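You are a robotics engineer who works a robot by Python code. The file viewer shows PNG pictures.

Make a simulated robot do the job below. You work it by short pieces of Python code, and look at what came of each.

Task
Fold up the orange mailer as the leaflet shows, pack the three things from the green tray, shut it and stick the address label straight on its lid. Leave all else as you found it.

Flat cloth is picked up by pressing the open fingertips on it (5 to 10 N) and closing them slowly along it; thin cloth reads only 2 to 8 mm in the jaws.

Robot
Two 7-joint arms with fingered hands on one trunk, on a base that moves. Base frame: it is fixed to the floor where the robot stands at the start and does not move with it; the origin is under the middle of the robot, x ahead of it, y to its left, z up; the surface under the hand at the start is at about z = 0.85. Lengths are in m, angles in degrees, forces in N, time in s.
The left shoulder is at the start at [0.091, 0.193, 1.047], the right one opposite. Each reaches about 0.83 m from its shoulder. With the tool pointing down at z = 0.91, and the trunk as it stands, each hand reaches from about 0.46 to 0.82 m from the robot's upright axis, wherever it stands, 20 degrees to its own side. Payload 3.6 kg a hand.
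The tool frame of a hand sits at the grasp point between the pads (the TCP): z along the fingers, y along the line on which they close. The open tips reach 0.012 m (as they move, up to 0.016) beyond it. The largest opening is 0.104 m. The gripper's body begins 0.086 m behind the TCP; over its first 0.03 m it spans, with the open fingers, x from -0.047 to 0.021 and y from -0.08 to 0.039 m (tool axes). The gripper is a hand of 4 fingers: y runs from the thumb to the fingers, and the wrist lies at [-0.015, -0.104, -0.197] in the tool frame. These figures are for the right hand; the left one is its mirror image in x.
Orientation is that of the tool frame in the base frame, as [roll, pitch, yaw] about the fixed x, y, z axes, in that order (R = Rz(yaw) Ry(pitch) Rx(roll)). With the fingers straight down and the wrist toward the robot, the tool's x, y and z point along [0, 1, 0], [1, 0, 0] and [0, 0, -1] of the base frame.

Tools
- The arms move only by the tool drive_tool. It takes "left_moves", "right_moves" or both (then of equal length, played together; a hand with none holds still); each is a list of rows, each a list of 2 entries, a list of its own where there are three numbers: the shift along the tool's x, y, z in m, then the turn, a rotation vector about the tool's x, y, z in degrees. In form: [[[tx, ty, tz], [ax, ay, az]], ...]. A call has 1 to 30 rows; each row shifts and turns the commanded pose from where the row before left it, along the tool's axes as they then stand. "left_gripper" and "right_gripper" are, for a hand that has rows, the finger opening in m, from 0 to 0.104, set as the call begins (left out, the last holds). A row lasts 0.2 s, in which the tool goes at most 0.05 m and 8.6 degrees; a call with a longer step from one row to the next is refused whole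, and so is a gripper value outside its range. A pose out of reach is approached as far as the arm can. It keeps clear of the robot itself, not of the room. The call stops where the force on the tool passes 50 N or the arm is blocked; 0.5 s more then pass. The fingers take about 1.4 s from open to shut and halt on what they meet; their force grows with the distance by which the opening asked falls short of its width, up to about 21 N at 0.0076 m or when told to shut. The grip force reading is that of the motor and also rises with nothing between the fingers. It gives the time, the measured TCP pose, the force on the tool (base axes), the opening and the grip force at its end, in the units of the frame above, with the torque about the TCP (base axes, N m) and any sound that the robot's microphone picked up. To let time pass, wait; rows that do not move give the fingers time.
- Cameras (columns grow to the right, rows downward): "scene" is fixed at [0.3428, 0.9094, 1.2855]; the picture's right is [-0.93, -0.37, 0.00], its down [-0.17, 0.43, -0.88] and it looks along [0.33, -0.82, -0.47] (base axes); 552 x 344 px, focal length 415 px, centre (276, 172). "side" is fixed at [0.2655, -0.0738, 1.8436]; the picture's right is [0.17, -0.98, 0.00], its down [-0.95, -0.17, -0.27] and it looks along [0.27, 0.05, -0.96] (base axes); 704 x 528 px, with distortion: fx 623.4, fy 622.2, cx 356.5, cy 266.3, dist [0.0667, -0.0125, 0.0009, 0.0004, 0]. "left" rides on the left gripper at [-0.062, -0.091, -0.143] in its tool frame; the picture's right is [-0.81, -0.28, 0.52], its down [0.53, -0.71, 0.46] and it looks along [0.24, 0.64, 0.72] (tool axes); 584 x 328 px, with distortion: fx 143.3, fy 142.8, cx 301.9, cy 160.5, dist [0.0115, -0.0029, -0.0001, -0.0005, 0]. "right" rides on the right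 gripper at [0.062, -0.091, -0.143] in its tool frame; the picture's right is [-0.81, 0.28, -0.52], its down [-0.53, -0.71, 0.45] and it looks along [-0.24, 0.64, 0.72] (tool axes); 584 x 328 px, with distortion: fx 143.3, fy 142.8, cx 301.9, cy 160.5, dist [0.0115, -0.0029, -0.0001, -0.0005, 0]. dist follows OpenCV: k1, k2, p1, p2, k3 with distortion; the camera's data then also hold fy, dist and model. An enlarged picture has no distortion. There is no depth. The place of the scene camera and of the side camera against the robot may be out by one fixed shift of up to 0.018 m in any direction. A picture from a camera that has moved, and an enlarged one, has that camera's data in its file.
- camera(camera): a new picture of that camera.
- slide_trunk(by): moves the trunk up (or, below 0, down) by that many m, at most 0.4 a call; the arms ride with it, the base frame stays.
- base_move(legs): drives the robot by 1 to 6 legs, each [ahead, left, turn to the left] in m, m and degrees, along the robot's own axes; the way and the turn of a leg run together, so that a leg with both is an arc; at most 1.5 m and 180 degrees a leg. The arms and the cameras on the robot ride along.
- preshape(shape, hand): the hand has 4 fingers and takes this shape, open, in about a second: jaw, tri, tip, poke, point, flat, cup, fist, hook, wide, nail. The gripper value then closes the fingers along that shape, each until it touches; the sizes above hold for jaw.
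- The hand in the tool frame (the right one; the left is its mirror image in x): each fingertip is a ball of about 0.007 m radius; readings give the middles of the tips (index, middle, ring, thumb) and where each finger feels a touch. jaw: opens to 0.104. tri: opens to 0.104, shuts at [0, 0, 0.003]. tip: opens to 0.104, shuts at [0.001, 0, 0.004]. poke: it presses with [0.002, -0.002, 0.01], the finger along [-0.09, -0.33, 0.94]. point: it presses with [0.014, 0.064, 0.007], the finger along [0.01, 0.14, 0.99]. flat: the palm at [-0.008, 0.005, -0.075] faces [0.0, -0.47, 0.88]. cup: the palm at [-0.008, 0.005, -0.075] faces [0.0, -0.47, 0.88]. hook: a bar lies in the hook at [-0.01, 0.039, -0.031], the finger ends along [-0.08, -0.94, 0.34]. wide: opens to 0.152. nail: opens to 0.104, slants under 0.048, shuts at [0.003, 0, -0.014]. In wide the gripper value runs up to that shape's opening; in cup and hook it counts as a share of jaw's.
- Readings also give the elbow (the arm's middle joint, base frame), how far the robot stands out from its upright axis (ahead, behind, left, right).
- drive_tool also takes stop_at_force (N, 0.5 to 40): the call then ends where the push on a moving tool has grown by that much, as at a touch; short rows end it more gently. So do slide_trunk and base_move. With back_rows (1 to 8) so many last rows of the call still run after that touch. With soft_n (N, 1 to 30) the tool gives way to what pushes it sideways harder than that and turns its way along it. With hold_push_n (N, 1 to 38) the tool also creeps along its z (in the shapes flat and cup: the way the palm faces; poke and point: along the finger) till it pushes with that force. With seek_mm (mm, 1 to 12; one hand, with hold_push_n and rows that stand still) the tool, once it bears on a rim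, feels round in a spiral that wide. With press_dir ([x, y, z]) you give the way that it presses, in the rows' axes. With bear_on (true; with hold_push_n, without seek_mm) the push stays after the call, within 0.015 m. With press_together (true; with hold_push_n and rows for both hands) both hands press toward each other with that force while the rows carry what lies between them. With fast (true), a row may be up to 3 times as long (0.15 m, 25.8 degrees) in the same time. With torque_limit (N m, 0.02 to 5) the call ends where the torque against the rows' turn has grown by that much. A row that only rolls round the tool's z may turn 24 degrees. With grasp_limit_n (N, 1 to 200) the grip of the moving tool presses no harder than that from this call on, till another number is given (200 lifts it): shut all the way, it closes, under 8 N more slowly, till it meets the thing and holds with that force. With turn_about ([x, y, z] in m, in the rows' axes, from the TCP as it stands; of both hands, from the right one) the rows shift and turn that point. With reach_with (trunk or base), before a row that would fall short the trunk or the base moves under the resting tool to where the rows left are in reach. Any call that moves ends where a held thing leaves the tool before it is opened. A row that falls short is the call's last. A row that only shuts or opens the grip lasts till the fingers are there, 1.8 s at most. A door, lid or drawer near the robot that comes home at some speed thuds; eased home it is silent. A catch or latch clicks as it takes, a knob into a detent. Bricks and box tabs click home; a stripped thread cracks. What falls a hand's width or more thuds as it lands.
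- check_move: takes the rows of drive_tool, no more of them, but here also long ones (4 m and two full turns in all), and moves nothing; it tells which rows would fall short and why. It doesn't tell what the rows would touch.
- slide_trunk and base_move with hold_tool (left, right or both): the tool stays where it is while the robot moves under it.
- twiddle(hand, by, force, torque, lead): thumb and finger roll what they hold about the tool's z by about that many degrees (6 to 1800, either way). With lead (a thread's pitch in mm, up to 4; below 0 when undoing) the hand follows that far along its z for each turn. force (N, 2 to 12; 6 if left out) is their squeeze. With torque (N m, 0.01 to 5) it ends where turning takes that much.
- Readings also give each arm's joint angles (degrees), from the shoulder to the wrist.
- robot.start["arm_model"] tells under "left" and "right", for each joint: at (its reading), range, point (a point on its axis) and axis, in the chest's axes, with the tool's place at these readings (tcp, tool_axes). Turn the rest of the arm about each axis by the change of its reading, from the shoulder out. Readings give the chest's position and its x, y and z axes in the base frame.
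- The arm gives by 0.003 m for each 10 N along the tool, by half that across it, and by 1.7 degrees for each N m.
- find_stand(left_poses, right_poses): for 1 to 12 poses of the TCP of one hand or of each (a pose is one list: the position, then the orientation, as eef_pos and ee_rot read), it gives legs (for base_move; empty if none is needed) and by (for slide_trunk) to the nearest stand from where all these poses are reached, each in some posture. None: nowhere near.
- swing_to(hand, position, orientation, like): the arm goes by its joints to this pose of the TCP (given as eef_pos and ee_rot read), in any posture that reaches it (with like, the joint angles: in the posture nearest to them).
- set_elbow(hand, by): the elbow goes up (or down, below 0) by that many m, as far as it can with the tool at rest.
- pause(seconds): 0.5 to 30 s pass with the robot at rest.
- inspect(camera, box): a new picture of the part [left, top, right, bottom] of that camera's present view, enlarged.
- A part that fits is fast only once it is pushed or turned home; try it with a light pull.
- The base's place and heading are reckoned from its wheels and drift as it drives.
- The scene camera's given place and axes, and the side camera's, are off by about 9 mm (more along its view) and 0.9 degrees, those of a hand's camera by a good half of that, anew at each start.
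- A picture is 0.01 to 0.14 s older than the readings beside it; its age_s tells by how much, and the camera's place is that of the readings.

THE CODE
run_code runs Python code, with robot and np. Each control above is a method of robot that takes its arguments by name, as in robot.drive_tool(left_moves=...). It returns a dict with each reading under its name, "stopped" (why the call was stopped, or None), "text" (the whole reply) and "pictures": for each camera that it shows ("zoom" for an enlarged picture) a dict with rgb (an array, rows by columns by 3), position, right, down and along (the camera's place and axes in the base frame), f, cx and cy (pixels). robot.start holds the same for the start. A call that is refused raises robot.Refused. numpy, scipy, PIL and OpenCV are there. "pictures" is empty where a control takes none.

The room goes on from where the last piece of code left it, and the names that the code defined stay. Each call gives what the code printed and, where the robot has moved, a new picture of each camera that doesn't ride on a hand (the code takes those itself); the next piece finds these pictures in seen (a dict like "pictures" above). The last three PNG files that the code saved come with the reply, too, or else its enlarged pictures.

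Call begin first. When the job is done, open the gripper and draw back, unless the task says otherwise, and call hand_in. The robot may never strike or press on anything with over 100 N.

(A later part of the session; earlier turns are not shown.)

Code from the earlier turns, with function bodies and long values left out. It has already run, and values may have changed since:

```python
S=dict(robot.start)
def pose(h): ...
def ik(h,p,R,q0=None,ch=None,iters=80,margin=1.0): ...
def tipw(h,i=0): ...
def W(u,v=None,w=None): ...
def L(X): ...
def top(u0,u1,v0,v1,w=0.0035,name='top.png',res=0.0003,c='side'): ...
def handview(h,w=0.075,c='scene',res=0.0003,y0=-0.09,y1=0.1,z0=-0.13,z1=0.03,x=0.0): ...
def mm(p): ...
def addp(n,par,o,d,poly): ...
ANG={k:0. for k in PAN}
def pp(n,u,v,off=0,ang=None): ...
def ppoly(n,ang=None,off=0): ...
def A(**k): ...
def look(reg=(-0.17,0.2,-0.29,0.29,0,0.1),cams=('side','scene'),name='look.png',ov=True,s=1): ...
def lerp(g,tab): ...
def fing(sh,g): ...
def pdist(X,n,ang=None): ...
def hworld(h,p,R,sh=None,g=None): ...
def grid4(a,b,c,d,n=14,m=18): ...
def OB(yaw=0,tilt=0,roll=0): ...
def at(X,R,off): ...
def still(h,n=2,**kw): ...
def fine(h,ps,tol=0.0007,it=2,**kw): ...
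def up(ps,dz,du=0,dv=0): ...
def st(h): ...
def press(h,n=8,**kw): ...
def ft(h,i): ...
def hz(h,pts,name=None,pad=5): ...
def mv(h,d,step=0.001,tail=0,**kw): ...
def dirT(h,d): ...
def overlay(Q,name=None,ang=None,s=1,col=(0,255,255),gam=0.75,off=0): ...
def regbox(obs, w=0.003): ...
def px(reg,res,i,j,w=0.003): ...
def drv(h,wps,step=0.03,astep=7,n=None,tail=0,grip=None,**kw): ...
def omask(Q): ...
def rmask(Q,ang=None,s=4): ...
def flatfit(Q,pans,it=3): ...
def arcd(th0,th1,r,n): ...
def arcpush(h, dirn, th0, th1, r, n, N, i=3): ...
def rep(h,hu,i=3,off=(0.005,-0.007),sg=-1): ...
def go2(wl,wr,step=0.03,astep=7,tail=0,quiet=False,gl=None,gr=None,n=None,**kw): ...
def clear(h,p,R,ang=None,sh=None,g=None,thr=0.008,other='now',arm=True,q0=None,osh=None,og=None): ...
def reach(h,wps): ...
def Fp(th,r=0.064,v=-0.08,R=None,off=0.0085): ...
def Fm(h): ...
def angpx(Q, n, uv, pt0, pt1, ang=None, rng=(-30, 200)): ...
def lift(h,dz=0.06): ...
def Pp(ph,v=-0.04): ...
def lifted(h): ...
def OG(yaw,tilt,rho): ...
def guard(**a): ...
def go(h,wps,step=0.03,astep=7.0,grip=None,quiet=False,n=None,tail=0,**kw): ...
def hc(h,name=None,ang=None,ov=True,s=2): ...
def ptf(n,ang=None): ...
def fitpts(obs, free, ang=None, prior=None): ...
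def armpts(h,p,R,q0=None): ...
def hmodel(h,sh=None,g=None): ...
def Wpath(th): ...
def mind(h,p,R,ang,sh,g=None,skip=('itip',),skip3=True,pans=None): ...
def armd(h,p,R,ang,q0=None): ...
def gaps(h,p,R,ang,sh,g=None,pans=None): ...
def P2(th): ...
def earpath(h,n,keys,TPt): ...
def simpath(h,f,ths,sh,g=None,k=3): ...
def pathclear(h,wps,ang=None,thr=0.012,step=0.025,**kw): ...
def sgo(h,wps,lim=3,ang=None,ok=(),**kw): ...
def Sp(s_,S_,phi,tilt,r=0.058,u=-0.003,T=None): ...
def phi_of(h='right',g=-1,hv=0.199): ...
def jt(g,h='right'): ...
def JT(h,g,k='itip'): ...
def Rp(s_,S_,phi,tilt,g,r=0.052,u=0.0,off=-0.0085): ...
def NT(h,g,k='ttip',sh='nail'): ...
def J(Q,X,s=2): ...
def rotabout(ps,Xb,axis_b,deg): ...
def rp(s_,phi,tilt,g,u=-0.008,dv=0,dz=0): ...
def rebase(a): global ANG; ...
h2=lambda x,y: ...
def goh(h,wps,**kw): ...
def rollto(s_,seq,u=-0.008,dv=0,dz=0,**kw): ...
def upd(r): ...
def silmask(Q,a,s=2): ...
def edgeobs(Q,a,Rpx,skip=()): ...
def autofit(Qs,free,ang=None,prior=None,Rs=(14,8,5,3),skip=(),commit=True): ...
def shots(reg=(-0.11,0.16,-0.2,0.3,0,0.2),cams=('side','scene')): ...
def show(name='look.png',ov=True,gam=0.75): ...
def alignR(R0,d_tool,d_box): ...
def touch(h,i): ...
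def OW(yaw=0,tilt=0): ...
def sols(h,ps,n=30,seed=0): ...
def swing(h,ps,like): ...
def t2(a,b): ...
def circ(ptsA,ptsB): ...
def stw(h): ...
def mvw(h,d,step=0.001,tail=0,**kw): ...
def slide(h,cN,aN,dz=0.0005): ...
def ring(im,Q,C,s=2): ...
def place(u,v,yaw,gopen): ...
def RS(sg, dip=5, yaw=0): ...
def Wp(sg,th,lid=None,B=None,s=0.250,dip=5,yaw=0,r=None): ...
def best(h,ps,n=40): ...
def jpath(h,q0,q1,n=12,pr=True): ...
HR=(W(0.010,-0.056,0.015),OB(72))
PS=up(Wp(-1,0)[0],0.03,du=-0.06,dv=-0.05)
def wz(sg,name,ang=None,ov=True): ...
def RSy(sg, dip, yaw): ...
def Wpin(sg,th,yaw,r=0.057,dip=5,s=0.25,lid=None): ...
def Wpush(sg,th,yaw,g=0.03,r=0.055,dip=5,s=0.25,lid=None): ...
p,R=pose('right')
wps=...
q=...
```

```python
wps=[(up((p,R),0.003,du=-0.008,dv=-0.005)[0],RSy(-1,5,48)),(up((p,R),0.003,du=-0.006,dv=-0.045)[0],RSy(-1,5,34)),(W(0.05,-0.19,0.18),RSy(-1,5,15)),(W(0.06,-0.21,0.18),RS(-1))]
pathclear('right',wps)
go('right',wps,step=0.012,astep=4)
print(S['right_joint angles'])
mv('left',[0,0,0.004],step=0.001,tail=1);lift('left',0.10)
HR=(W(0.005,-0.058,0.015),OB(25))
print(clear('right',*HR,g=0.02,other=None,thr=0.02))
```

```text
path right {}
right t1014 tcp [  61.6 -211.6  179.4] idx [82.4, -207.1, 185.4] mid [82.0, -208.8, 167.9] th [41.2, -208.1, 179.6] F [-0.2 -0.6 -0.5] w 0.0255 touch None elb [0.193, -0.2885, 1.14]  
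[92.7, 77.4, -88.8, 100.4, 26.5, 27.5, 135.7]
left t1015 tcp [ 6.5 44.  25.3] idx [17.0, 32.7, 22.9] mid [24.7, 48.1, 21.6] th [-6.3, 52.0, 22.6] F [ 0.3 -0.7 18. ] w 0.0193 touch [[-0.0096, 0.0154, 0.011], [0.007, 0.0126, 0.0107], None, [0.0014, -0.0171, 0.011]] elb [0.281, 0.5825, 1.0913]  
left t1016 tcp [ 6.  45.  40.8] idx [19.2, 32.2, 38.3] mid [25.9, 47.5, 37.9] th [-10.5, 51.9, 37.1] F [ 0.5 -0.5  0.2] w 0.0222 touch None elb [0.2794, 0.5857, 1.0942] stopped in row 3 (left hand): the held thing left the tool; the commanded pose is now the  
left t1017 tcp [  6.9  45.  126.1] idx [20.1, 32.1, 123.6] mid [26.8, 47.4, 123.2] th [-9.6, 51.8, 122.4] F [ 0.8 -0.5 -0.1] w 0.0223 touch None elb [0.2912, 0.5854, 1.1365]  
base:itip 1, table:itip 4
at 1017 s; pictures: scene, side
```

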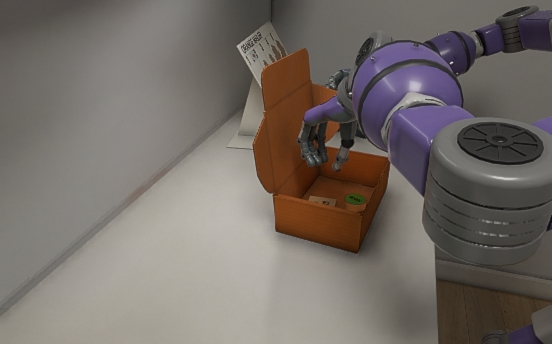

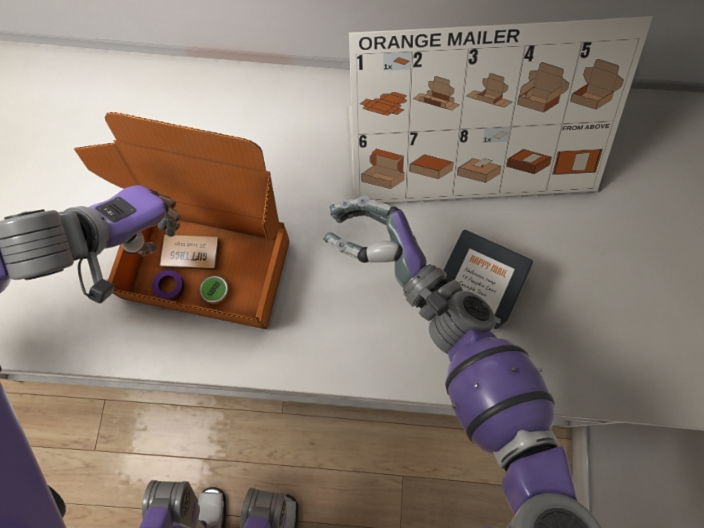

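```python
sgo('right',[PS],grip=0.02)
qb2,e,_=ik('right',*PS,[30,55,3,108,122,-40,24]);jpath('right',S['right_joint angles'],qb2,n=6)
r=swing('right',PS,[30,55,3,108,122,-40,24])
PSL=(W(0.03,0.235,0.2),RS(1))
wl=[(W(-0.02,0.07,0.19),OB(-30)),(W(-0.01,0.19,0.21),OB(-45,0,0)),PSL]
q=None
for ps in wl:
    q,e,P=ik('left',*ps,q);print(np.round(q),round(e,4))
pathclear('left',wl);reach('left',wl)
```

```text
path right {}
right t1019 tcp [  28.9 -232.9  205.1] idx [45.4, -228.8, 211.4] mid [45.5, -229.4, 193.8] th [12.5, -229.4, 204.8] F [ 0.7  0.2 -0.3] w 0.0192 touch None elb [0.1497, -0.3065, 1.1614]  
0.00 [  29. -234.  207.] el [ 0.15 -0.31  1.16] wr [ 0.4  -0.21  1.06] 
0.17 [  76. -221.  223.] el [ 0.17 -0.3   1.14] wr [ 0.42 -0.18  1.07] 
0.33 [ 107. -213.  221.] el [ 0.19 -0.29  1.12] wr [ 0.44 -0.15  1.07] 
0.50 [ 116. -208.  208.] el [ 0.19 -0.28  1.09] wr [ 0.44 -0.14  1.07] 
0.67 [ 104. -205.  194.] el [ 0.18 -0.27  1.06] wr [ 0.44 -0.15  1.07] 
0.83 [  74. -211.  192.] el [ 0.16 -0.26  1.03] wr [ 0.43 -0.17  1.07] 
1.00 [  30. -232.  205.] el [ 0.12 -0.26  1.  ] wr [ 0.4  -0.21  1.06] 
right t1022 tcp [  31.5 -233.   206.2] idx [48.1, -228.9, 212.5] mid [48.1, -229.6, 194.9] th [15.1, -229.4, 206.0] F [0.3 0.4 0.7] w 0.0192 touch None elb [0.1235, -0.2726, 1.0327]  
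[24.0, 62.5, 2.5, 108.0, 134.7, -33.3, 16.3]
[113.  48. -74. 121.  72. -73.  38.] 0.0002
[112.  62. -69. 107.  96. -70.  -6.] 0.0
[ 71.  66. -50.  83. 163. -47.  -7.] 0.0
path left {}
left every row is in reach
at 1022 s; pictures: scene, side
```

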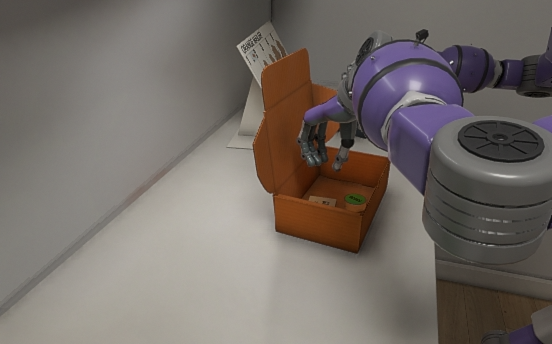

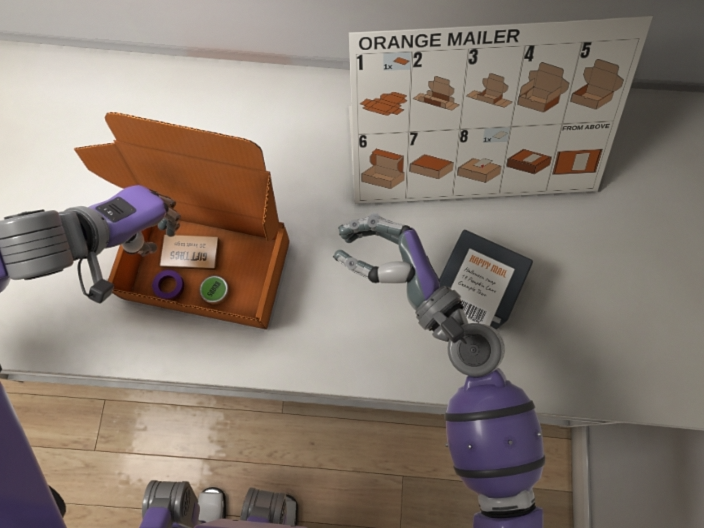

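```python
sgo('left',wl)
print(S['left_joint angles'])
wr=[(W(-0.03,-0.2,0.21),OB(40)),(W(-0.035,-0.07,0.19),OB(25)),up(HR,0.06,du=-0.01),up(HR,0.008)]
sgo('right',wr);print(S['right_joint angles'])
fine('right',up(HR,0.008))
r=mv('right',[0,0,-0.016],step=0.002,stop_at_force=4)
r=press('right',25)
Qs=shots((-0.1,0.13,-0.2,0.2,0,0.3))
a=autofit(Qs,['du','dv','yaw','B','lid','tuck','wL'],commit=True)
q=None
wp=[Wpin(1,th,yw) for th,yw in ((8,8),(18,22),(30,33),(40,40),(52,47),(65,54))]+[Wpush(1,th,52,g=0.025,r=0.052) for th in (63,80,100,122)]
for ps,an in wp:
    q,e,P=ik('left',*ps,q);print(np.round(q),round(e,4),clear('left',*ps,ang=an,g=0.01,q0=q))
reach('left',[w[0] for w in wp])
```

```text
path left {}
left t1026 tcp [ 26.6 236.4 198.8] idx [44.0, 233.2, 204.6] mid [43.5, 234.3, 187.9] th [8.7, 232.8, 199.4] F [ 0.  -0.4  0.2] w 0.0223 touch None elb [0.1528, 0.6622, 1.0725]  
[65.4, 63.7, -40.6, 83.3, 155.8, -49.1, -1.9]
path right {'base:itip': 9.0}
right t1032 tcp [  2.7 -55.9  21.2] idx [14.9, -42.8, 17.7] mid [22.4, -58.8, 16.8] th [-12.2, -62.7, 17.7] F [-0.8 -0.4 -1. ] w 0.0192 touch None elb [0.3023, -0.1565, 1.0174]  
[77.1, 38.2, -64.3, 118.1, 33.3, -78.4, 50.8]
right t1035 tcp [  5.4 -59.   14.9] idx [17.7, -46.0, 11.3] mid [25.1, -62.0, 10.4] th [-10.1, -66.0, 11.2] F [-0.3 -0.  -0.2] w 0.0199 touch [[0.0106, 0.0184, 0.0123], None, None, None] elb [0.3011, -0.1546, 1.0167] stopped in row 6 (right hand): the force on the tool changed by as much as was asked; the  
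right t1036 tcp [  5.4 -58.1  14.1] idx [17.0, -45.8, 9.5] mid [25.0, -61.1, 9.7] th [-10.7, -66.2, 11.0] F [-1.8 -1.2 26.4] w 0.0197 touch [[0.0101, 0.0166, 0.012], None, None, [0.0029, -0.0211, 0.0123]] elb [0.3025, -0.159, 1.0169]  
fit {'du': 0.0007, 'dv': 0.0002, 'yaw': 0.0, 'B': 85.6, 'lid': -3.6, 'tuck': 1.3, 'wL': 7.2} n 291 med 0.46
{'c': array([0.4965, 0.2213, 0.85  ]), 'a': -2.227193597386663} {'base': 0.0, 'F': 89.4, 'B': 85.6, 'lid': -3.6, 'tuck': 1.3, 'eFL': 90.0, 'eBL': 90.0, 'SL': 90.0, 'TL': 90.0, 'IL': 90.0, 'wL': 7.2, 'eFR': 90.0, 'eBR': 90.0, 'SR': 90.0, 'TR': 90.0, 'IR': 90.0, 'wR': 84.0, 'pitch': 0.0}
[ 70.  55. -48.  86. 147. -29.   3.] 0.0 wL:itip 3
[ 72.  64. -59. 104. 143.  -2.  12.] 0.0001 wL:itip 3
[ 86.  68. -80. 116. 151.  22.   8.] 0.0001 wL:itip 3
[ 88.  68. -84. 122. 156.  37.   2.] 0.0003 wL:itip 3
[ 88.  65. -85. 128. 159.  51.  -3.] 0.0002 wL:itip 2
[ 88.  60. -85. 132. 160.  67.  -6.] 0.0003 wL:itip 2
[ 87.  60. -86. 132. 160.  65.  -6.] 0.0002 wL:itip -7
[ 87.  58. -86. 133. 159.  68.  -7.] 0.0 wL:itip -7
[ 87.  55. -86. 134. 159.  72.  -8.] 0.0 wL:itip -6
[ 87.  50. -86. 133. 160.  75. -10.] 0.0 wL:itip -3
left every row is in reach
at 1036 s; pictures: scene, side, 1483_zoom.png, 1484_zoom.png
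```

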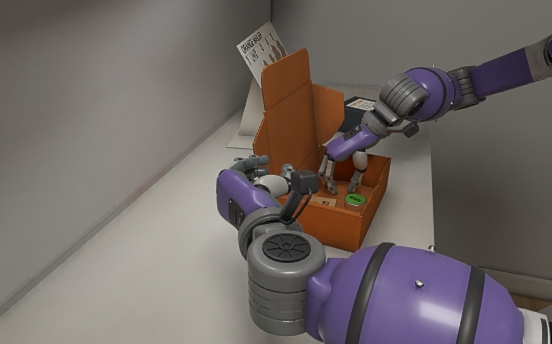

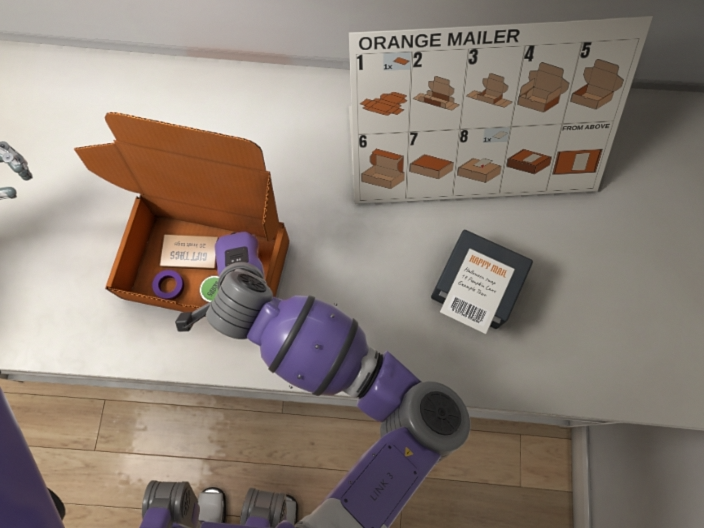

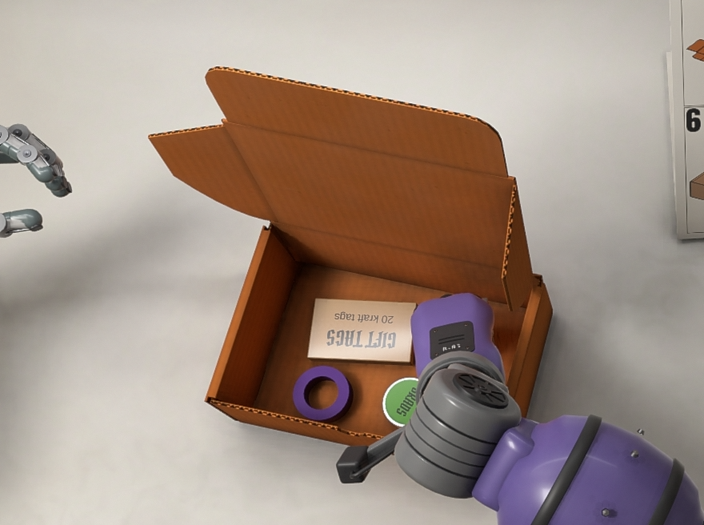

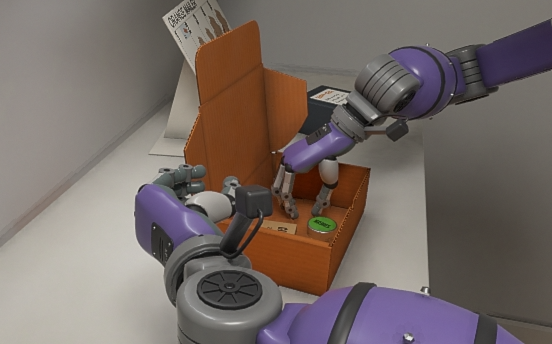

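```python
P1=Wpin(1,7.5,7)[0]
z=P1[1][:,2]
sgo('left',[(P1[0]-0.035*z,P1[1])],grip=0.016);fine('left',(P1[0]-0.03*z,P1[1]))
go('left',[P1],step=0.004,quiet=True);fine('left',P1);st('left')
still('left',4,left_gripper=0.0);st('left');print(S['left_grip_force'])
assert S['left_touch'] is not None
for th,yw,Bv,ld in ((17,20,86,-2.5),(28,32,86.5,-2),(40,40,86.5,-1.5),(52,47,86.5,-1),(65,54,86.5,-1)):
    ANG.update(B=Bv,lid=ld)
    ps,an=Wpin(1,th,yw)
    drv('left',[ps],step=0.003,astep=2.5,tail=1);print('   tgt',np.round(L(ps[0])*1000,1),S['left_moment'],S['left_joint angles'],S['right_wrist_force'])
    if S['stopped'] or np.linalg.norm(S['left_wrist_force'])>14:break
Qs=shots((-0.1,0.13,-0.2,0.2,0,0.3))
a=autofit(Qs,['du','dv','yaw','B','lid','tuck','wL'],ang=A(wL=62,lid=0),commit=False)
overlay(Qs[0],'a.png',ang=a)
R,t=ptf('wL',a)
for i in range(4): print(np.round((L(tipw('left',i))-t)@R*1000,1))
```

```text
path left {}
left t1037 tcp [ 84.2 203.9 180.5] idx [96.2, 201.7, 186.3] mid [99.6, 204.0, 169.4] th [74.3, 202.2, 181.3] F [ 0.2  0.1 -0.2] w 0.0167 touch None elb [0.1846, 0.6341, 1.031]  
left t1042 tcp [ 88.  169.6 175.4] idx [103.6, 167.5, 180.8] mid [104.0, 167.9, 164.1] th [72.5, 164.4, 175.6] F [-0.7  0.3  0.6] w 0.0147 touch None elb [0.1852, 0.624, 1.0265]  
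left t1044 tcp [ 87.9 170.9 176. ] idx [94.6, 167.8, 178.9] mid [93.1, 169.9, 165.2] th [81.9, 167.5, 175.5] F [ 0.3 -1.7  0.2] w 0.0 touch [[-0.0039, 0.0017, 0.0035], [0.011, -0.0002, 0.0034], [0.027, -0.0016, -0.0008], [0.0012, -0.0018, 0.0036]] elb [0.1876, 0.6252, 1.0224]  
20.9
left t1046 tcp [ 75.2 166.  178.9] idx [82.5, 164.4, 181.8] mid [80.6, 166.5, 168.1] th [70.2, 161.4, 178.3] F [-0.   0.5  1. ] w 0.0 touch [[-0.0038, 0.001, 0.0036], [0.0116, 0.0012, 0.0027], [0.0273, -0.0024, -0.0004], [0.0024, -0.0023, 0.0025]] elb [0.1524, 0.6562, 1.0538]  
   tgt [ 74.9 167.6 176.8] [-0.02, -0.1, 0.0] [64.4, 61.0, -47.7, 102.1, 127.5, -8.2, 23.6] [-0.8, -4.4, 25.4]
left t1047 tcp [ 60.6 164.1 178. ] idx [67.1, 163.6, 181.4] mid [65.4, 165.9, 165.3] th [56.6, 158.5, 177.3] F [-0.   0.8  3.4] w 0.0 touch [[-0.0038, 0.0014, 0.0044], [0.0112, 0.0009, 0.0016], [0.027, -0.0001, -0.0007], [0.0022, -0.0009, 0.0031]] elb [0.1568, 0.6738, 1.1159]  
   tgt [ 61.8 163.1 177.8] [0.06, -0.13, -0.04] [88.4, 69.3, -83.1, 115.2, 142.1, 21.2, 17.8] [-1.6, -3.4, 24.5]
left t1049 tcp [ 50.8 158.5 178.4] idx [57.4, 159.0, 181.8] mid [55.3, 161.1, 165.7] th [46.9, 151.3, 177.0] F [0.5 4.7 5.9] w 0.0 touch [[-0.0037, 0.0015, 0.0039], [0.0114, 0.001, 0.0029], [0.0264, -0.0005, 0.0007], [0.0012, -0.0023, 0.0032]] elb [0.1606, 0.6703, 1.1138]  
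   tgt [ 50.7 156.1 178.5] [0.06, -0.11, -0.01] [90.2, 68.6, -87.4, 123.0, 151.5, 37.8, 8.5] [-0.4, -4.8, 25.1]
left t1050 tcp [ 42.2 147.  178.7] idx [48.7, 148.3, 182.1] mid [46.6, 150.8, 167.6] th [39.3, 139.5, 177.3] F [-0.8  4.   4.4] w 0.0 touch [[-0.0042, 0.0014, 0.0049], [0.0113, 0.0001, 0.0031], [0.0271, -0.001, 0.0004], [0.0009, -0.002, 0.0016]] elb [0.1745, 0.6646, 1.1052]  
   tgt [ 41.3 147.3 178.9] [0.09, -0.09, 0.03] [89.2, 65.3, -88.2, 128.4, 154.8, 53.0, 3.3] [-1.2, -4.2, 23.6]
left t1052 tcp [ 32.8 135.8 177.7] idx [39.0, 137.8, 181.2] mid [36.7, 140.2, 166.7] th [30.7, 127.9, 176.2] F [-0.1  3.4  3.7] w 0.0 touch [[-0.004, 0.0008, 0.0045], [0.0107, 0.0, 0.0029], [0.0266, -0.0022, 0.0004], [0.0014, -0.0024, 0.0015]] elb [0.1933, 0.6496, 1.0906]  
   tgt [ 34.3 135.9 179.4] [0.04, -0.13, 0.04] [87.5, 60.4, -88.2, 132.2, 155.7, 67.9, -0.6] [0.1, -3.1, 24.8]
fit {'du': -0.0001, 'dv': 0.0001, 'yaw': -0.2, 'B': 85.2, 'lid': 2.1, 'tuck': 0.9, 'wL': 65.3} n 273 med 0.43
[253.9 165.8  -5.2]
[239.4 168.2  -6.7]
[222.7 173.4  -5.8]
[248.6 169.    7.1]
at 1052 s; pictures: scene, side, a.png
```

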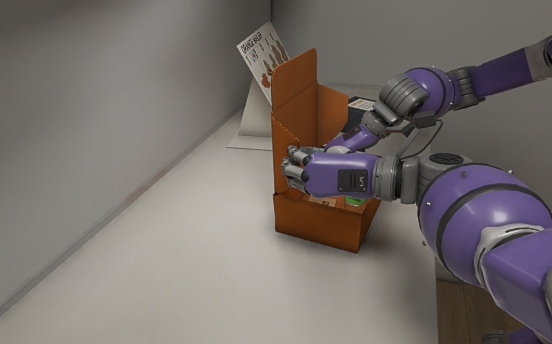

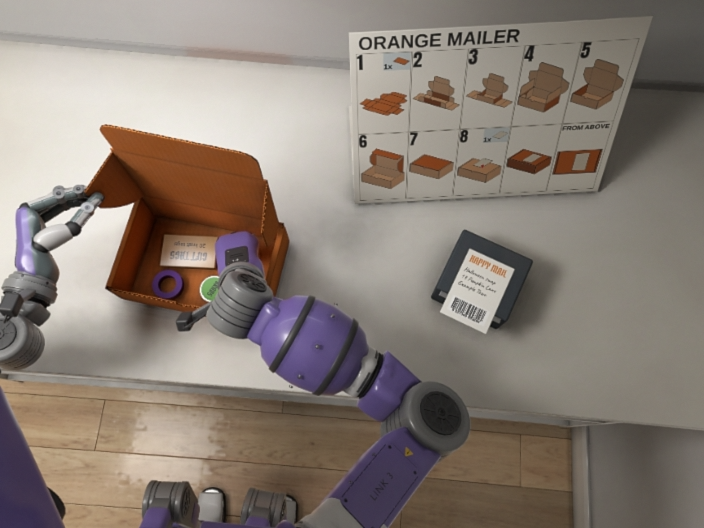

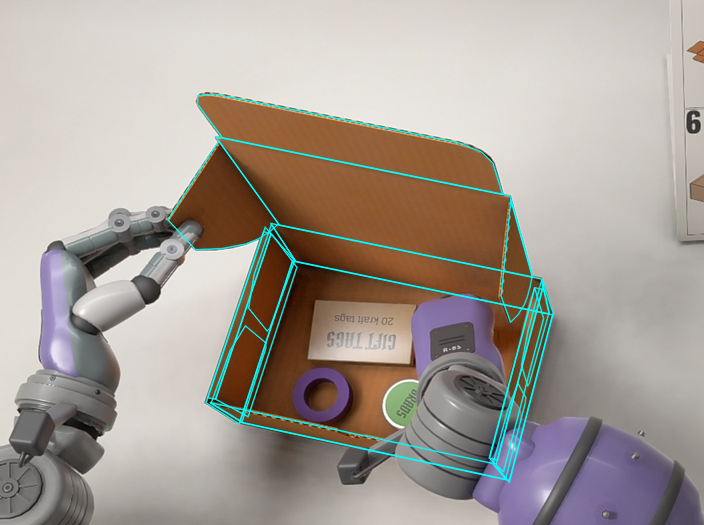

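```python
ANG['B']=85.5;ANG['lid']=-0.5
ps,an=Wpush(1,63,54,g=0.025,r=0.053)
drv('left',[ps],n=2,tail=2,grip=0.025)
for th,r_,ld in ((80,0.052,-1),(95,0.051,-1.5),(110,0.050,-2),(122,0.049,-2.5)):
    ANG['lid']=ld
    ps,an=Wpush(1,th,52,g=0.025,r=r_)
    drv('left',[ps],step=0.004,astep=2.5,tail=1);print('   tgt',np.round(L(ps[0])*1000,1),S['left_moment'],S['right_wrist_force'])
    if S['stopped']:break
Qs=shots((-0.1,0.13,-0.2,0.2,0,0.3))
a=autofit(Qs,['du','dv','yaw','B','lid','tuck','wL'],ang=A(wL=120),commit=False)
overlay(Qs[0],'a.png',ang=a);overlay(Qs[1],'b.png',ang=a,s=1.5)
R,t=ptf('wL',a)
for i in range(4): print(np.round((L(tipw('left',i))-t)@R*1000,1))
```

```text
left t1053 tcp [ 33.2 125.5 177.3] idx [50.1, 141.3, 183.6] mid [48.1, 142.7, 166.2] th [23.5, 108.0, 176.2] F [-0.1  1.6 -0.3] w 0.0287 touch [[-0.0066, 0.0171, 0.0036], [0.0108, 0.016, 0.0043], None, None] elb [0.1978, 0.6453, 1.088]  
left t1055 tcp [ 28.5 114.  178.8] idx [44.1, 125.0, 184.9] mid [42.1, 128.7, 168.0] th [18.4, 95.6, 177.5] F [ 1.1  1.7 -1.6] w 0.0245 touch [[-0.0062, 0.0139, 0.0069], None, None, None] elb [0.2012, 0.6458, 1.0893]  
   tgt [ 26.9 114.3 179.3] [-0.05, 0.01, 0.0] [-1.5, -4.0, 26.1]
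left t1056 tcp [ 25.8 101.  181.1] idx [41.6, 113.8, 187.1] mid [39.5, 115.6, 170.3] th [15.5, 82.7, 179.8] F [ 0.   2.3 -0.7] w 0.0254 touch [[-0.0063, 0.0156, 0.0072], None, None, None] elb [0.2114, 0.6415, 1.0875]  
   tgt [ 26.  100.9 179.8] [-0.04, 0.01, 0.05] [-0.6, -4.1, 24.5]
left t1057 tcp [ 27.7  89.3 179.2] idx [43.2, 100.8, 184.9] mid [41.1, 104.2, 168.5] th [17.5, 71.0, 177.8] F [-0.2  2.4  0.5] w 0.0254 touch [[-0.0098, 0.0203, 0.0113], None, None, None] elb [0.2234, 0.6295, 1.0799]  
   tgt [ 28.6  87.8 179.9] [-0.01, -0.01, 0.05] [-1.8, -3.9, 25.9]
left t1058 tcp [ 33.6  78.6 179.6] idx [50.0, 90.5, 187.0] mid [47.2, 93.7, 169.1] th [23.4, 60.4, 177.9] F [-0.3  2.5 -0.8] w 0.0247 touch [[-0.01, 0.0214, 0.0115], None, None, None] elb [0.2336, 0.6206, 1.0763]  
   tgt [ 33.3  78.2 179.8] [-0.05, 0.01, 0.06] [-2.4, -3.8, 25.8]
fit {'du': 0.0001, 'dv': 0.0001, 'yaw': -0.2, 'B': 85.1, 'lid': -2.7, 'tuck': 1.0, 'wL': 122.5} n 261 med 0.5
[256.6 160.   -9.2]
[238.6 158.6 -12.1]
[222.3 158.7 -18.3]
[244.1 197.3   2.7]
at 1059 s; pictures: scene, side, a.png, b.png
```

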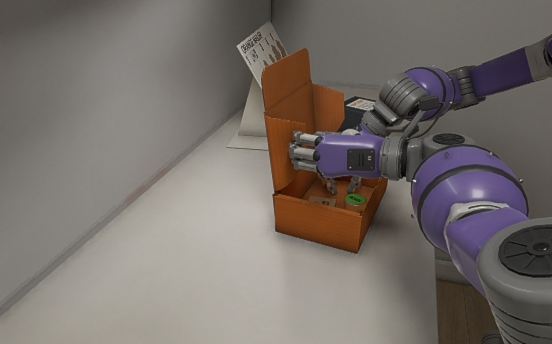

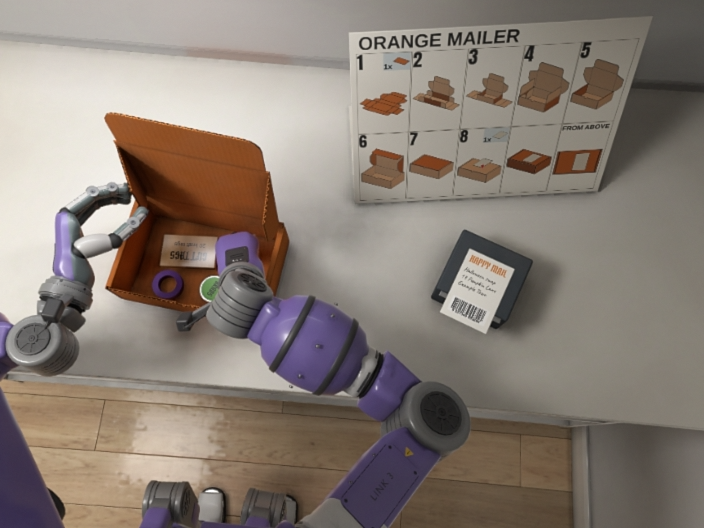

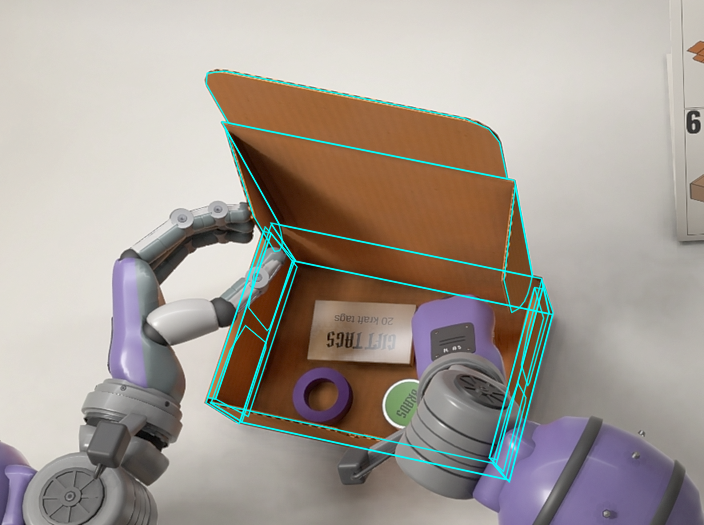

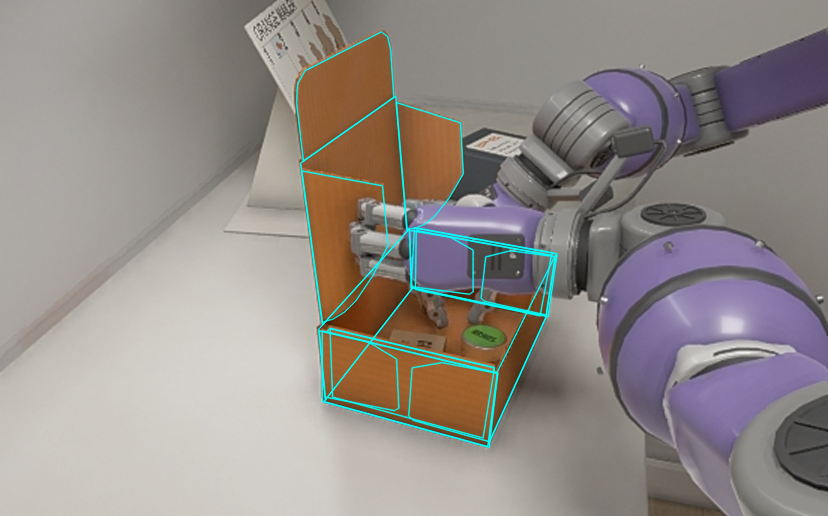

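```python
wps=[Wpush(1,th,52,g=0.025,r=r_)[0] for th,r_ in ((110,0.050),(95,0.051),(80,0.053),(68,0.055))]
drv('left',wps,step=0.005,tail=2)
Qs=shots((-0.1,0.13,-0.2,0.2,0,0.3))
a=autofit(Qs,['du','dv','yaw','B','lid','tuck','wL'],ang=A(wL=84),commit=True)
overlay(Qs[0],'a.png');overlay(Qs[1],'b.png',s=1.5)
R,t=ptf('wL')
for i in range(4): print(np.round((L(tipw('left',i))-t)@R*1000,1))
print(S['left_joint angles'])
```

```text
left t1062 tcp [ 30.7 124.3 181.8] idx [47.1, 136.4, 187.6] mid [44.3, 139.1, 171.1] th [20.5, 106.0, 180.3] F [ 0.5 -0.5 -0.8] w 0.0243 touch None elb [0.1981, 0.6492, 1.0961]  
fit {'du': 0.0, 'dv': 0.0001, 'yaw': -0.1, 'B': 84.7, 'lid': -2.2, 'tuck': 0.9, 'wL': 81.9} n 282 med 0.48
{'c': array([0.4965, 0.2212, 0.85  ]), 'a': -2.346702567962936} {'base': 0.0, 'F': 89.4, 'B': 84.7, 'lid': -2.2, 'tuck': 0.9, 'eFL': 90.0, 'eBL': 90.0, 'SL': 90.0, 'TL': 90.0, 'IL': 90.0, 'wL': 81.9, 'eFR': 90.0, 'eBR': 90.0, 'SR': 90.0, 'TR': 90.0, 'IR': 90.0, 'wR': 84.0, 'pitch': 0.0}
[256.9 163.7 -19.3]
[240.2 164.7 -22. ]
[223.8 168.8 -26.4]
[246.2 184.5  14.3]
[89.9, 60.1, -89.4, 133.2, 158.5, 67.0, -3.1]
at 1062 s; pictures: scene, side, a.png, b.png
```

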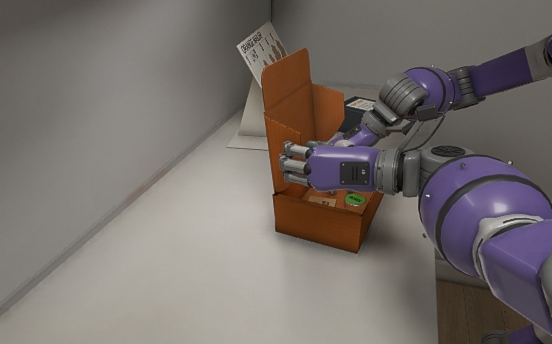

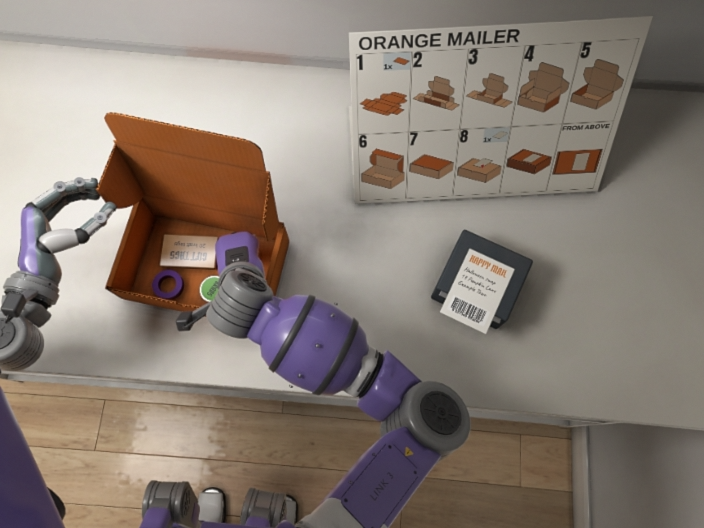

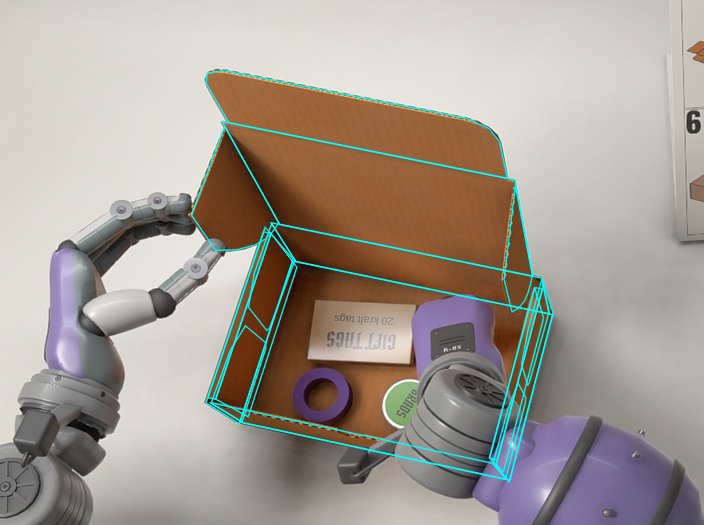

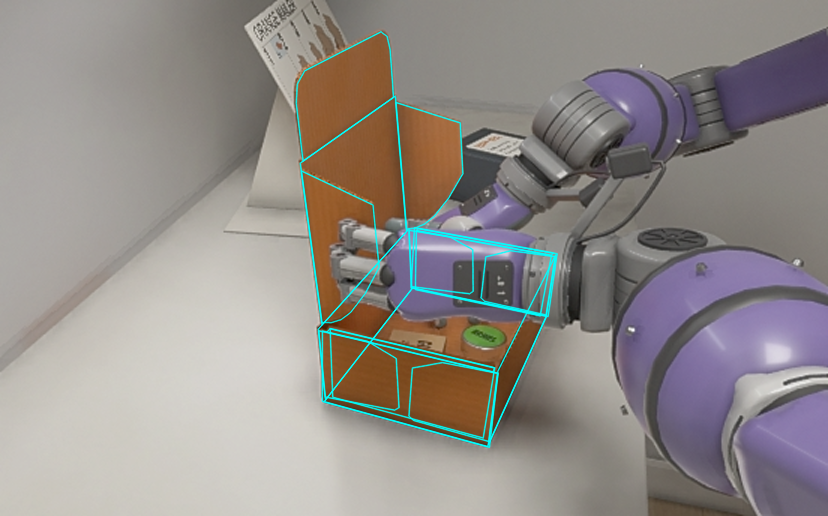

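```python
wps=[]
for th,r_,ld in ((82,0.052,-2),(95,0.051,-2),(110,0.050,-2),(122,0.049,-2.5),(128,0.049,-3.5)):
    wps.append(Wpush(1,th,52,g=0.025,r=r_,lid=ld)[0])
drv('left',wps,step=0.004,tail=3)
Qs=shots((-0.1,0.13,-0.2,0.2,0,0.3))
a=autofit(Qs,['du','dv','yaw','B','lid','tuck','wL'],ang=A(wL=126,lid=-4),commit=False)
R,t=ptf('wL',a);print(np.round((L(tipw('left',0))-t)@R*1000,1))
wps=[Wpush(1,th,52,g=0.025,r=r_)[0] for th,r_ in ((110,0.050),(95,0.051),(80,0.053),(70,0.057))]
drv('left',wps,step=0.005,tail=2)
Qs=shots((-0.1,0.13,-0.2,0.2,0,0.3))
a=autofit(Qs,['du','dv','yaw','B','lid','tuck','wL'],ang=A(wL=85),commit=True)
overlay(Qs[0],'a.png')
```

```text
left t1066 tcp [ 38.8  73.9 181.2] idx [54.2, 85.7, 188.0] mid [52.3, 89.0, 170.6] th [28.7, 55.6, 179.6] F [-1.5  1.3  1.5] w 0.0254 touch [[-0.01, 0.018, 0.012], None, None, None] elb [0.2371, 0.6152, 1.0755]  
fit {'du': 0.0, 'dv': 0.0001, 'yaw': 0.0, 'B': 85.0, 'lid': -4.0, 'tuck': 1.6, 'wL': 129.5} n 279 med 0.57
[257.1 160.7 -10.4]
left t1069 tcp [ 32.3 123.6 179.1] idx [47.7, 135.2, 186.0] mid [45.8, 138.6, 168.6] th [22.0, 105.4, 177.4] F [ 0.2  0.1 -0.3] w 0.0254 touch None elb [0.1995, 0.6522, 1.0944]  
fit {'du': 0.0, 'dv': 0.0001, 'yaw': 0.0, 'B': 84.7, 'lid': -2.4, 'tuck': 1.1, 'wL': 92.1} n 285 med 0.54
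{'c': array([0.4965, 0.2213, 0.85  ]), 'a': -2.3215539095847895} {'base': 0.0, 'F': 89.4, 'B': 84.7, 'lid': -2.4, 'tuck': 1.1, 'eFL': 90.0, 'eBL': 90.0, 'SL': 90.0, 'TL': 90.0, 'IL': 90.0, 'wL': 92.1, 'eFR': 90.0, 'eBR': 90.0, 'SR': 90.0, 'TR': 90.0, 'IR': 90.0, 'wR': 84.0, 'pitch': 0.0}
at 1069 s; pictures: scene, side, a.png
```

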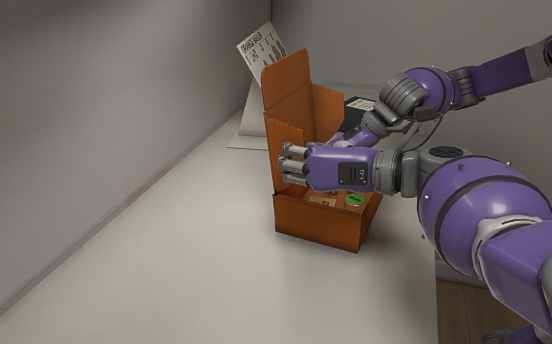

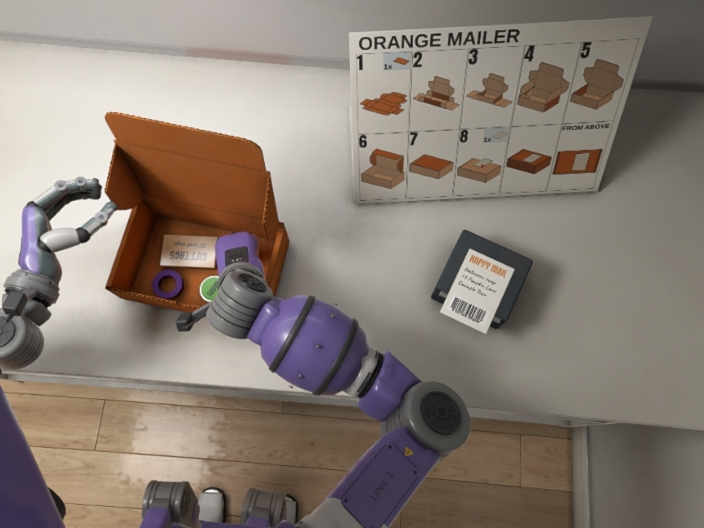

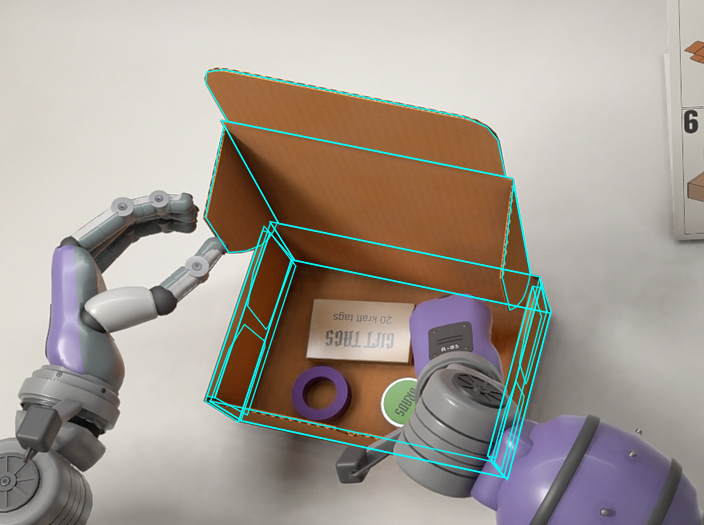

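```python
p,R=pose('left')
wps=[(up((p,R),0.0,du=-0.01,dv=0.003)[0],RSy(1,5,50)),(up((p,R),0.003,du=-0.008,dv=0.045)[0],RSy(1,5,34)),(W(0.03,0.2,0.19),RSy(1,5,20))]
pathclear('left',wps)
go('left',wps,step=0.012,astep=4);print(S['left_joint angles'])
Qs=shots((-0.1,0.13,-0.2,0.2,0,0.3))
a=autofit(Qs,['du','dv','yaw','B','lid','tuck','wL'],commit=True)
def Tpin(th,tilt,v0=0.02,d=0.058,lid=None,B=None):
    a=A(tuck=th)
    if lid is not None:a['lid']=lid
    if B is not None:a['B']=B
    return at(pp('tuck',0.2999+d,v0,0,a),OB(0,tilt),[0,0,0.0035]),a
def Tpush(th,tilt,v0=0.02,d=0.052,g=0.025,lid=None,B=None):
    a=A(tuck=th)
    if lid is not None:a['lid']=lid
    if B is not None:a['B']=B
    return at(pp('tuck',0.2999+d,v0,-0.0084,a),OB(0,tilt),[0,0.007+g/2,0.004]),a
print(OB(0,30)[:,2])
print(best('left',Tpin(0,-5)[0]))
for q0 in ([144,23,-97,88,83,-75,60],):
    q=q0
    for ps,an in [Tpin(th,tl) for th,tl in ((0,-5),(15,12),(30,25),(45,35),(62,44))]+[Tpush(th,42) for th in (62,80,97)]:
        q,e,P=ik('left',*ps,q);print(np.round(L(ps[0])*1000),np.round(q),round(e,4),np.round(P[3],2),np.round(P[5],2),clear('left',*ps,ang=an,g=0.025,q0=q))
```

```text
path left {}
left t1072 tcp [ 30.2 200.  188.6] idx [49.6, 202.2, 194.9] mid [49.4, 204.8, 177.3] th [11.9, 189.9, 188.0] F [-0.1 -0.   0.2] w 0.0255 touch None elb [0.1037, 0.6656, 1.0491]  
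[44.0, 64.5, -24.1, 108.4, 122.0, -15.2, 27.9]
fit {'du': 0.0, 'dv': 0.0001, 'yaw': 0.0, 'B': 86.5, 'lid': -5.2, 'tuck': 2.2, 'wL': 92.2} n 258 med 0.41
{'c': array([0.4965, 0.2215, 0.85  ]), 'a': -2.3003092188322576} {'base': 0.0, 'F': 89.4, 'B': 86.5, 'lid': -5.2, 'tuck': 2.2, 'eFL': 90.0, 'eBL': 90.0, 'SL': 90.0, 'TL': 90.0, 'IL': 90.0, 'wL': 92.2, 'eFR': 90.0, 'eBR': 90.0, 'SR': 90.0, 'TR': 90.0, 'IR': 90.0, 'wR': 84.0, 'pitch': 0.0}
[ 0.4996 -0.0201 -0.866 ]
{'B-': (28, [142, 17, -99, 75, 88, -75, 53], [0.33, 0.47, 1.3]), 'B+': (19, [151, 14, -113, 75, -80, 66, -128], [0.31, 0.45, 1.34])}
[112.  20. 284.] [141.  17. -97.  75.  87. -76.  53.] 0.0001 [0.33 0.47 1.3 ] [0.52 0.26 1.34] 
[ 96.  20. 284.] [ 145.   25. -102.   99.   68.  -68.   74.] 0.0003 [0.31 0.51 1.31] [0.45 0.26 1.31] 
[ 81.  20. 281.] [ 145.   29. -105.  113.   48.  -70.   91.] 0.0 [0.3  0.53 1.3 ] [0.4  0.26 1.27] 
[ 67.  20. 273.] [ 143.   30. -108.  123.   32.  -76.  102.] 0.0 [0.3  0.54 1.29] [0.37 0.26 1.22] 
[ 54.  20. 261.] [ 139.   30. -112.  129.   16.  -85.  110.] 0.0 [0.31 0.53 1.28] [0.34 0.26 1.18] 
[ 49.  20. 251.] [ 139.   30. -112.  130.   18.  -85.  110.] 0.0001 [0.31 0.53 1.27] [0.34 0.26 1.18] tuck:itip -0
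[ 40.  20. 238.] [ 138.   29. -114.  132.   16.  -87.  111.] 0.0 [0.31 0.53 1.27] [0.33 0.26 1.16] tuck:itip -0
[ 34.  20. 223.] [ 136.   29. -115.  132.   13.  -89.  113.] 0.0 [0.32 0.53 1.26] [0.32 0.26 1.15] tuck:itip -0, other:cam-wrist 22
at 1072 s; pictures: scene, side, 1525_zoom.png, 1526_zoom.png
```

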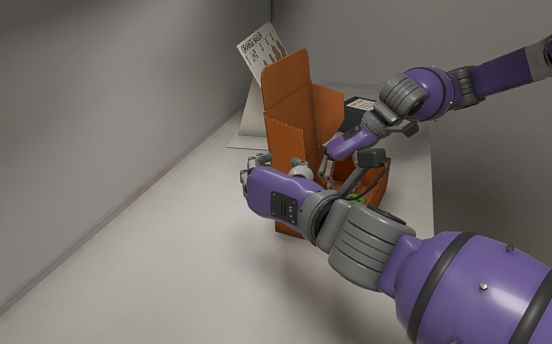

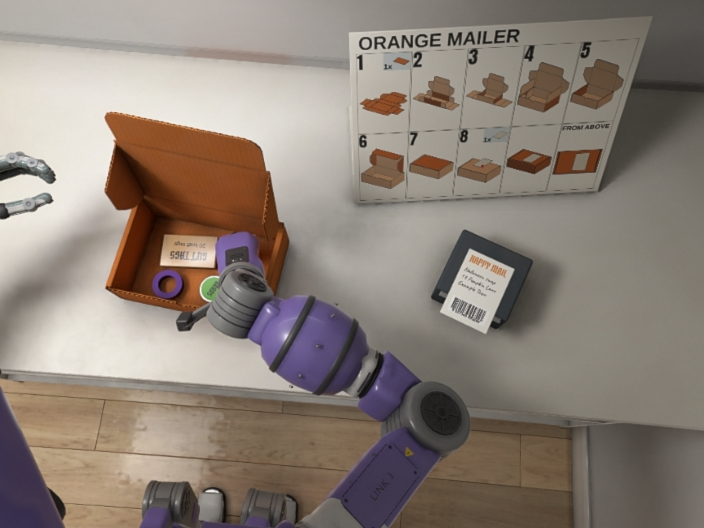

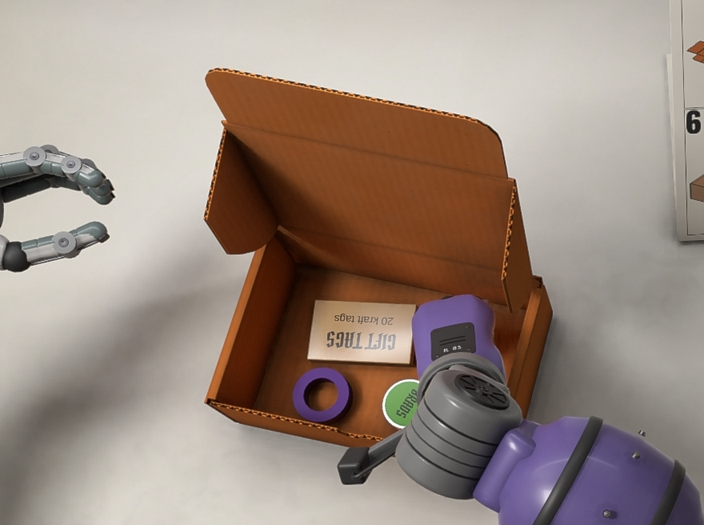

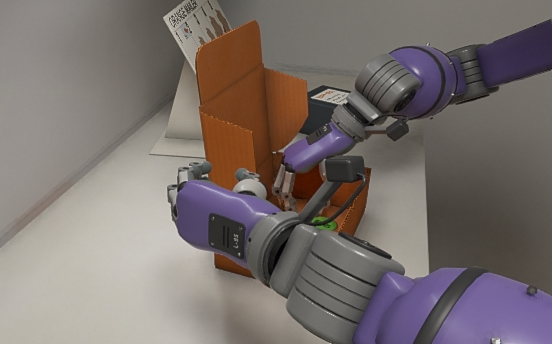

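```python
ANG.update(B=84.8,lid=-2.5,tuck=1.2)
V0=0.04
P1=Tpin(1.2,-5,V0)[0];z=P1[1][:,2]
wl=[(W(0.0,0.21,0.25),OB(-30,0,-30)),(W(0.02,0.13,0.33),OB(-15,0,-5)),(P1[0]-0.04*z,P1[1])]
print(np.round([w[1][:,2] for w in wl],2))
sgo('left',wl,grip=0.018);fine('left',wl[-1]);st('left');print(S['left_joint angles'])
Qs=shots((-0.1,0.13,-0.2,0.2,0,0.35))
a=autofit(Qs,['du','dv','yaw','B','lid','tuck','wL'],commit=False)
overlay(Qs[1],'a.png',ang=a,s=1.5)
Q=hc('left','b.png',ang=a)
```

```text
[[-0.27 -0.42 -0.87]
 [-0.03 -0.08 -1.  ]
 [-0.09  0.   -1.  ]]
path left {}
left t1077 tcp [115.6  41.6 325.4] idx [130.7, 35.5, 319.6] mid [132.6, 52.0, 319.5] th [98.7, 41.5, 323.9] F [-1.2 -0.3  0.7] w 0.0192 touch None elb [0.3548, 0.4564, 1.2382]  
left t1078 tcp [113.8  39.5 324.5] idx [129.0, 33.4, 318.8] mid [130.9, 49.9, 318.8] th [96.9, 39.4, 322.8] F [-0.3  0.3 -0.1] w 0.0192 touch None elb [0.3539, 0.4587, 1.2364]  
[125.1, 14.1, -62.1, 70.5, 62.7, -98.3, 42.6]
fit {'du': 0.0001, 'dv': -0.0001, 'yaw': 0.0, 'B': 84.7, 'lid': -2.4, 'tuck': 1.1, 'wL': 91.7} n 330 med 0.54
at 1077 s; pictures: scene, side, a.png, b.png
```

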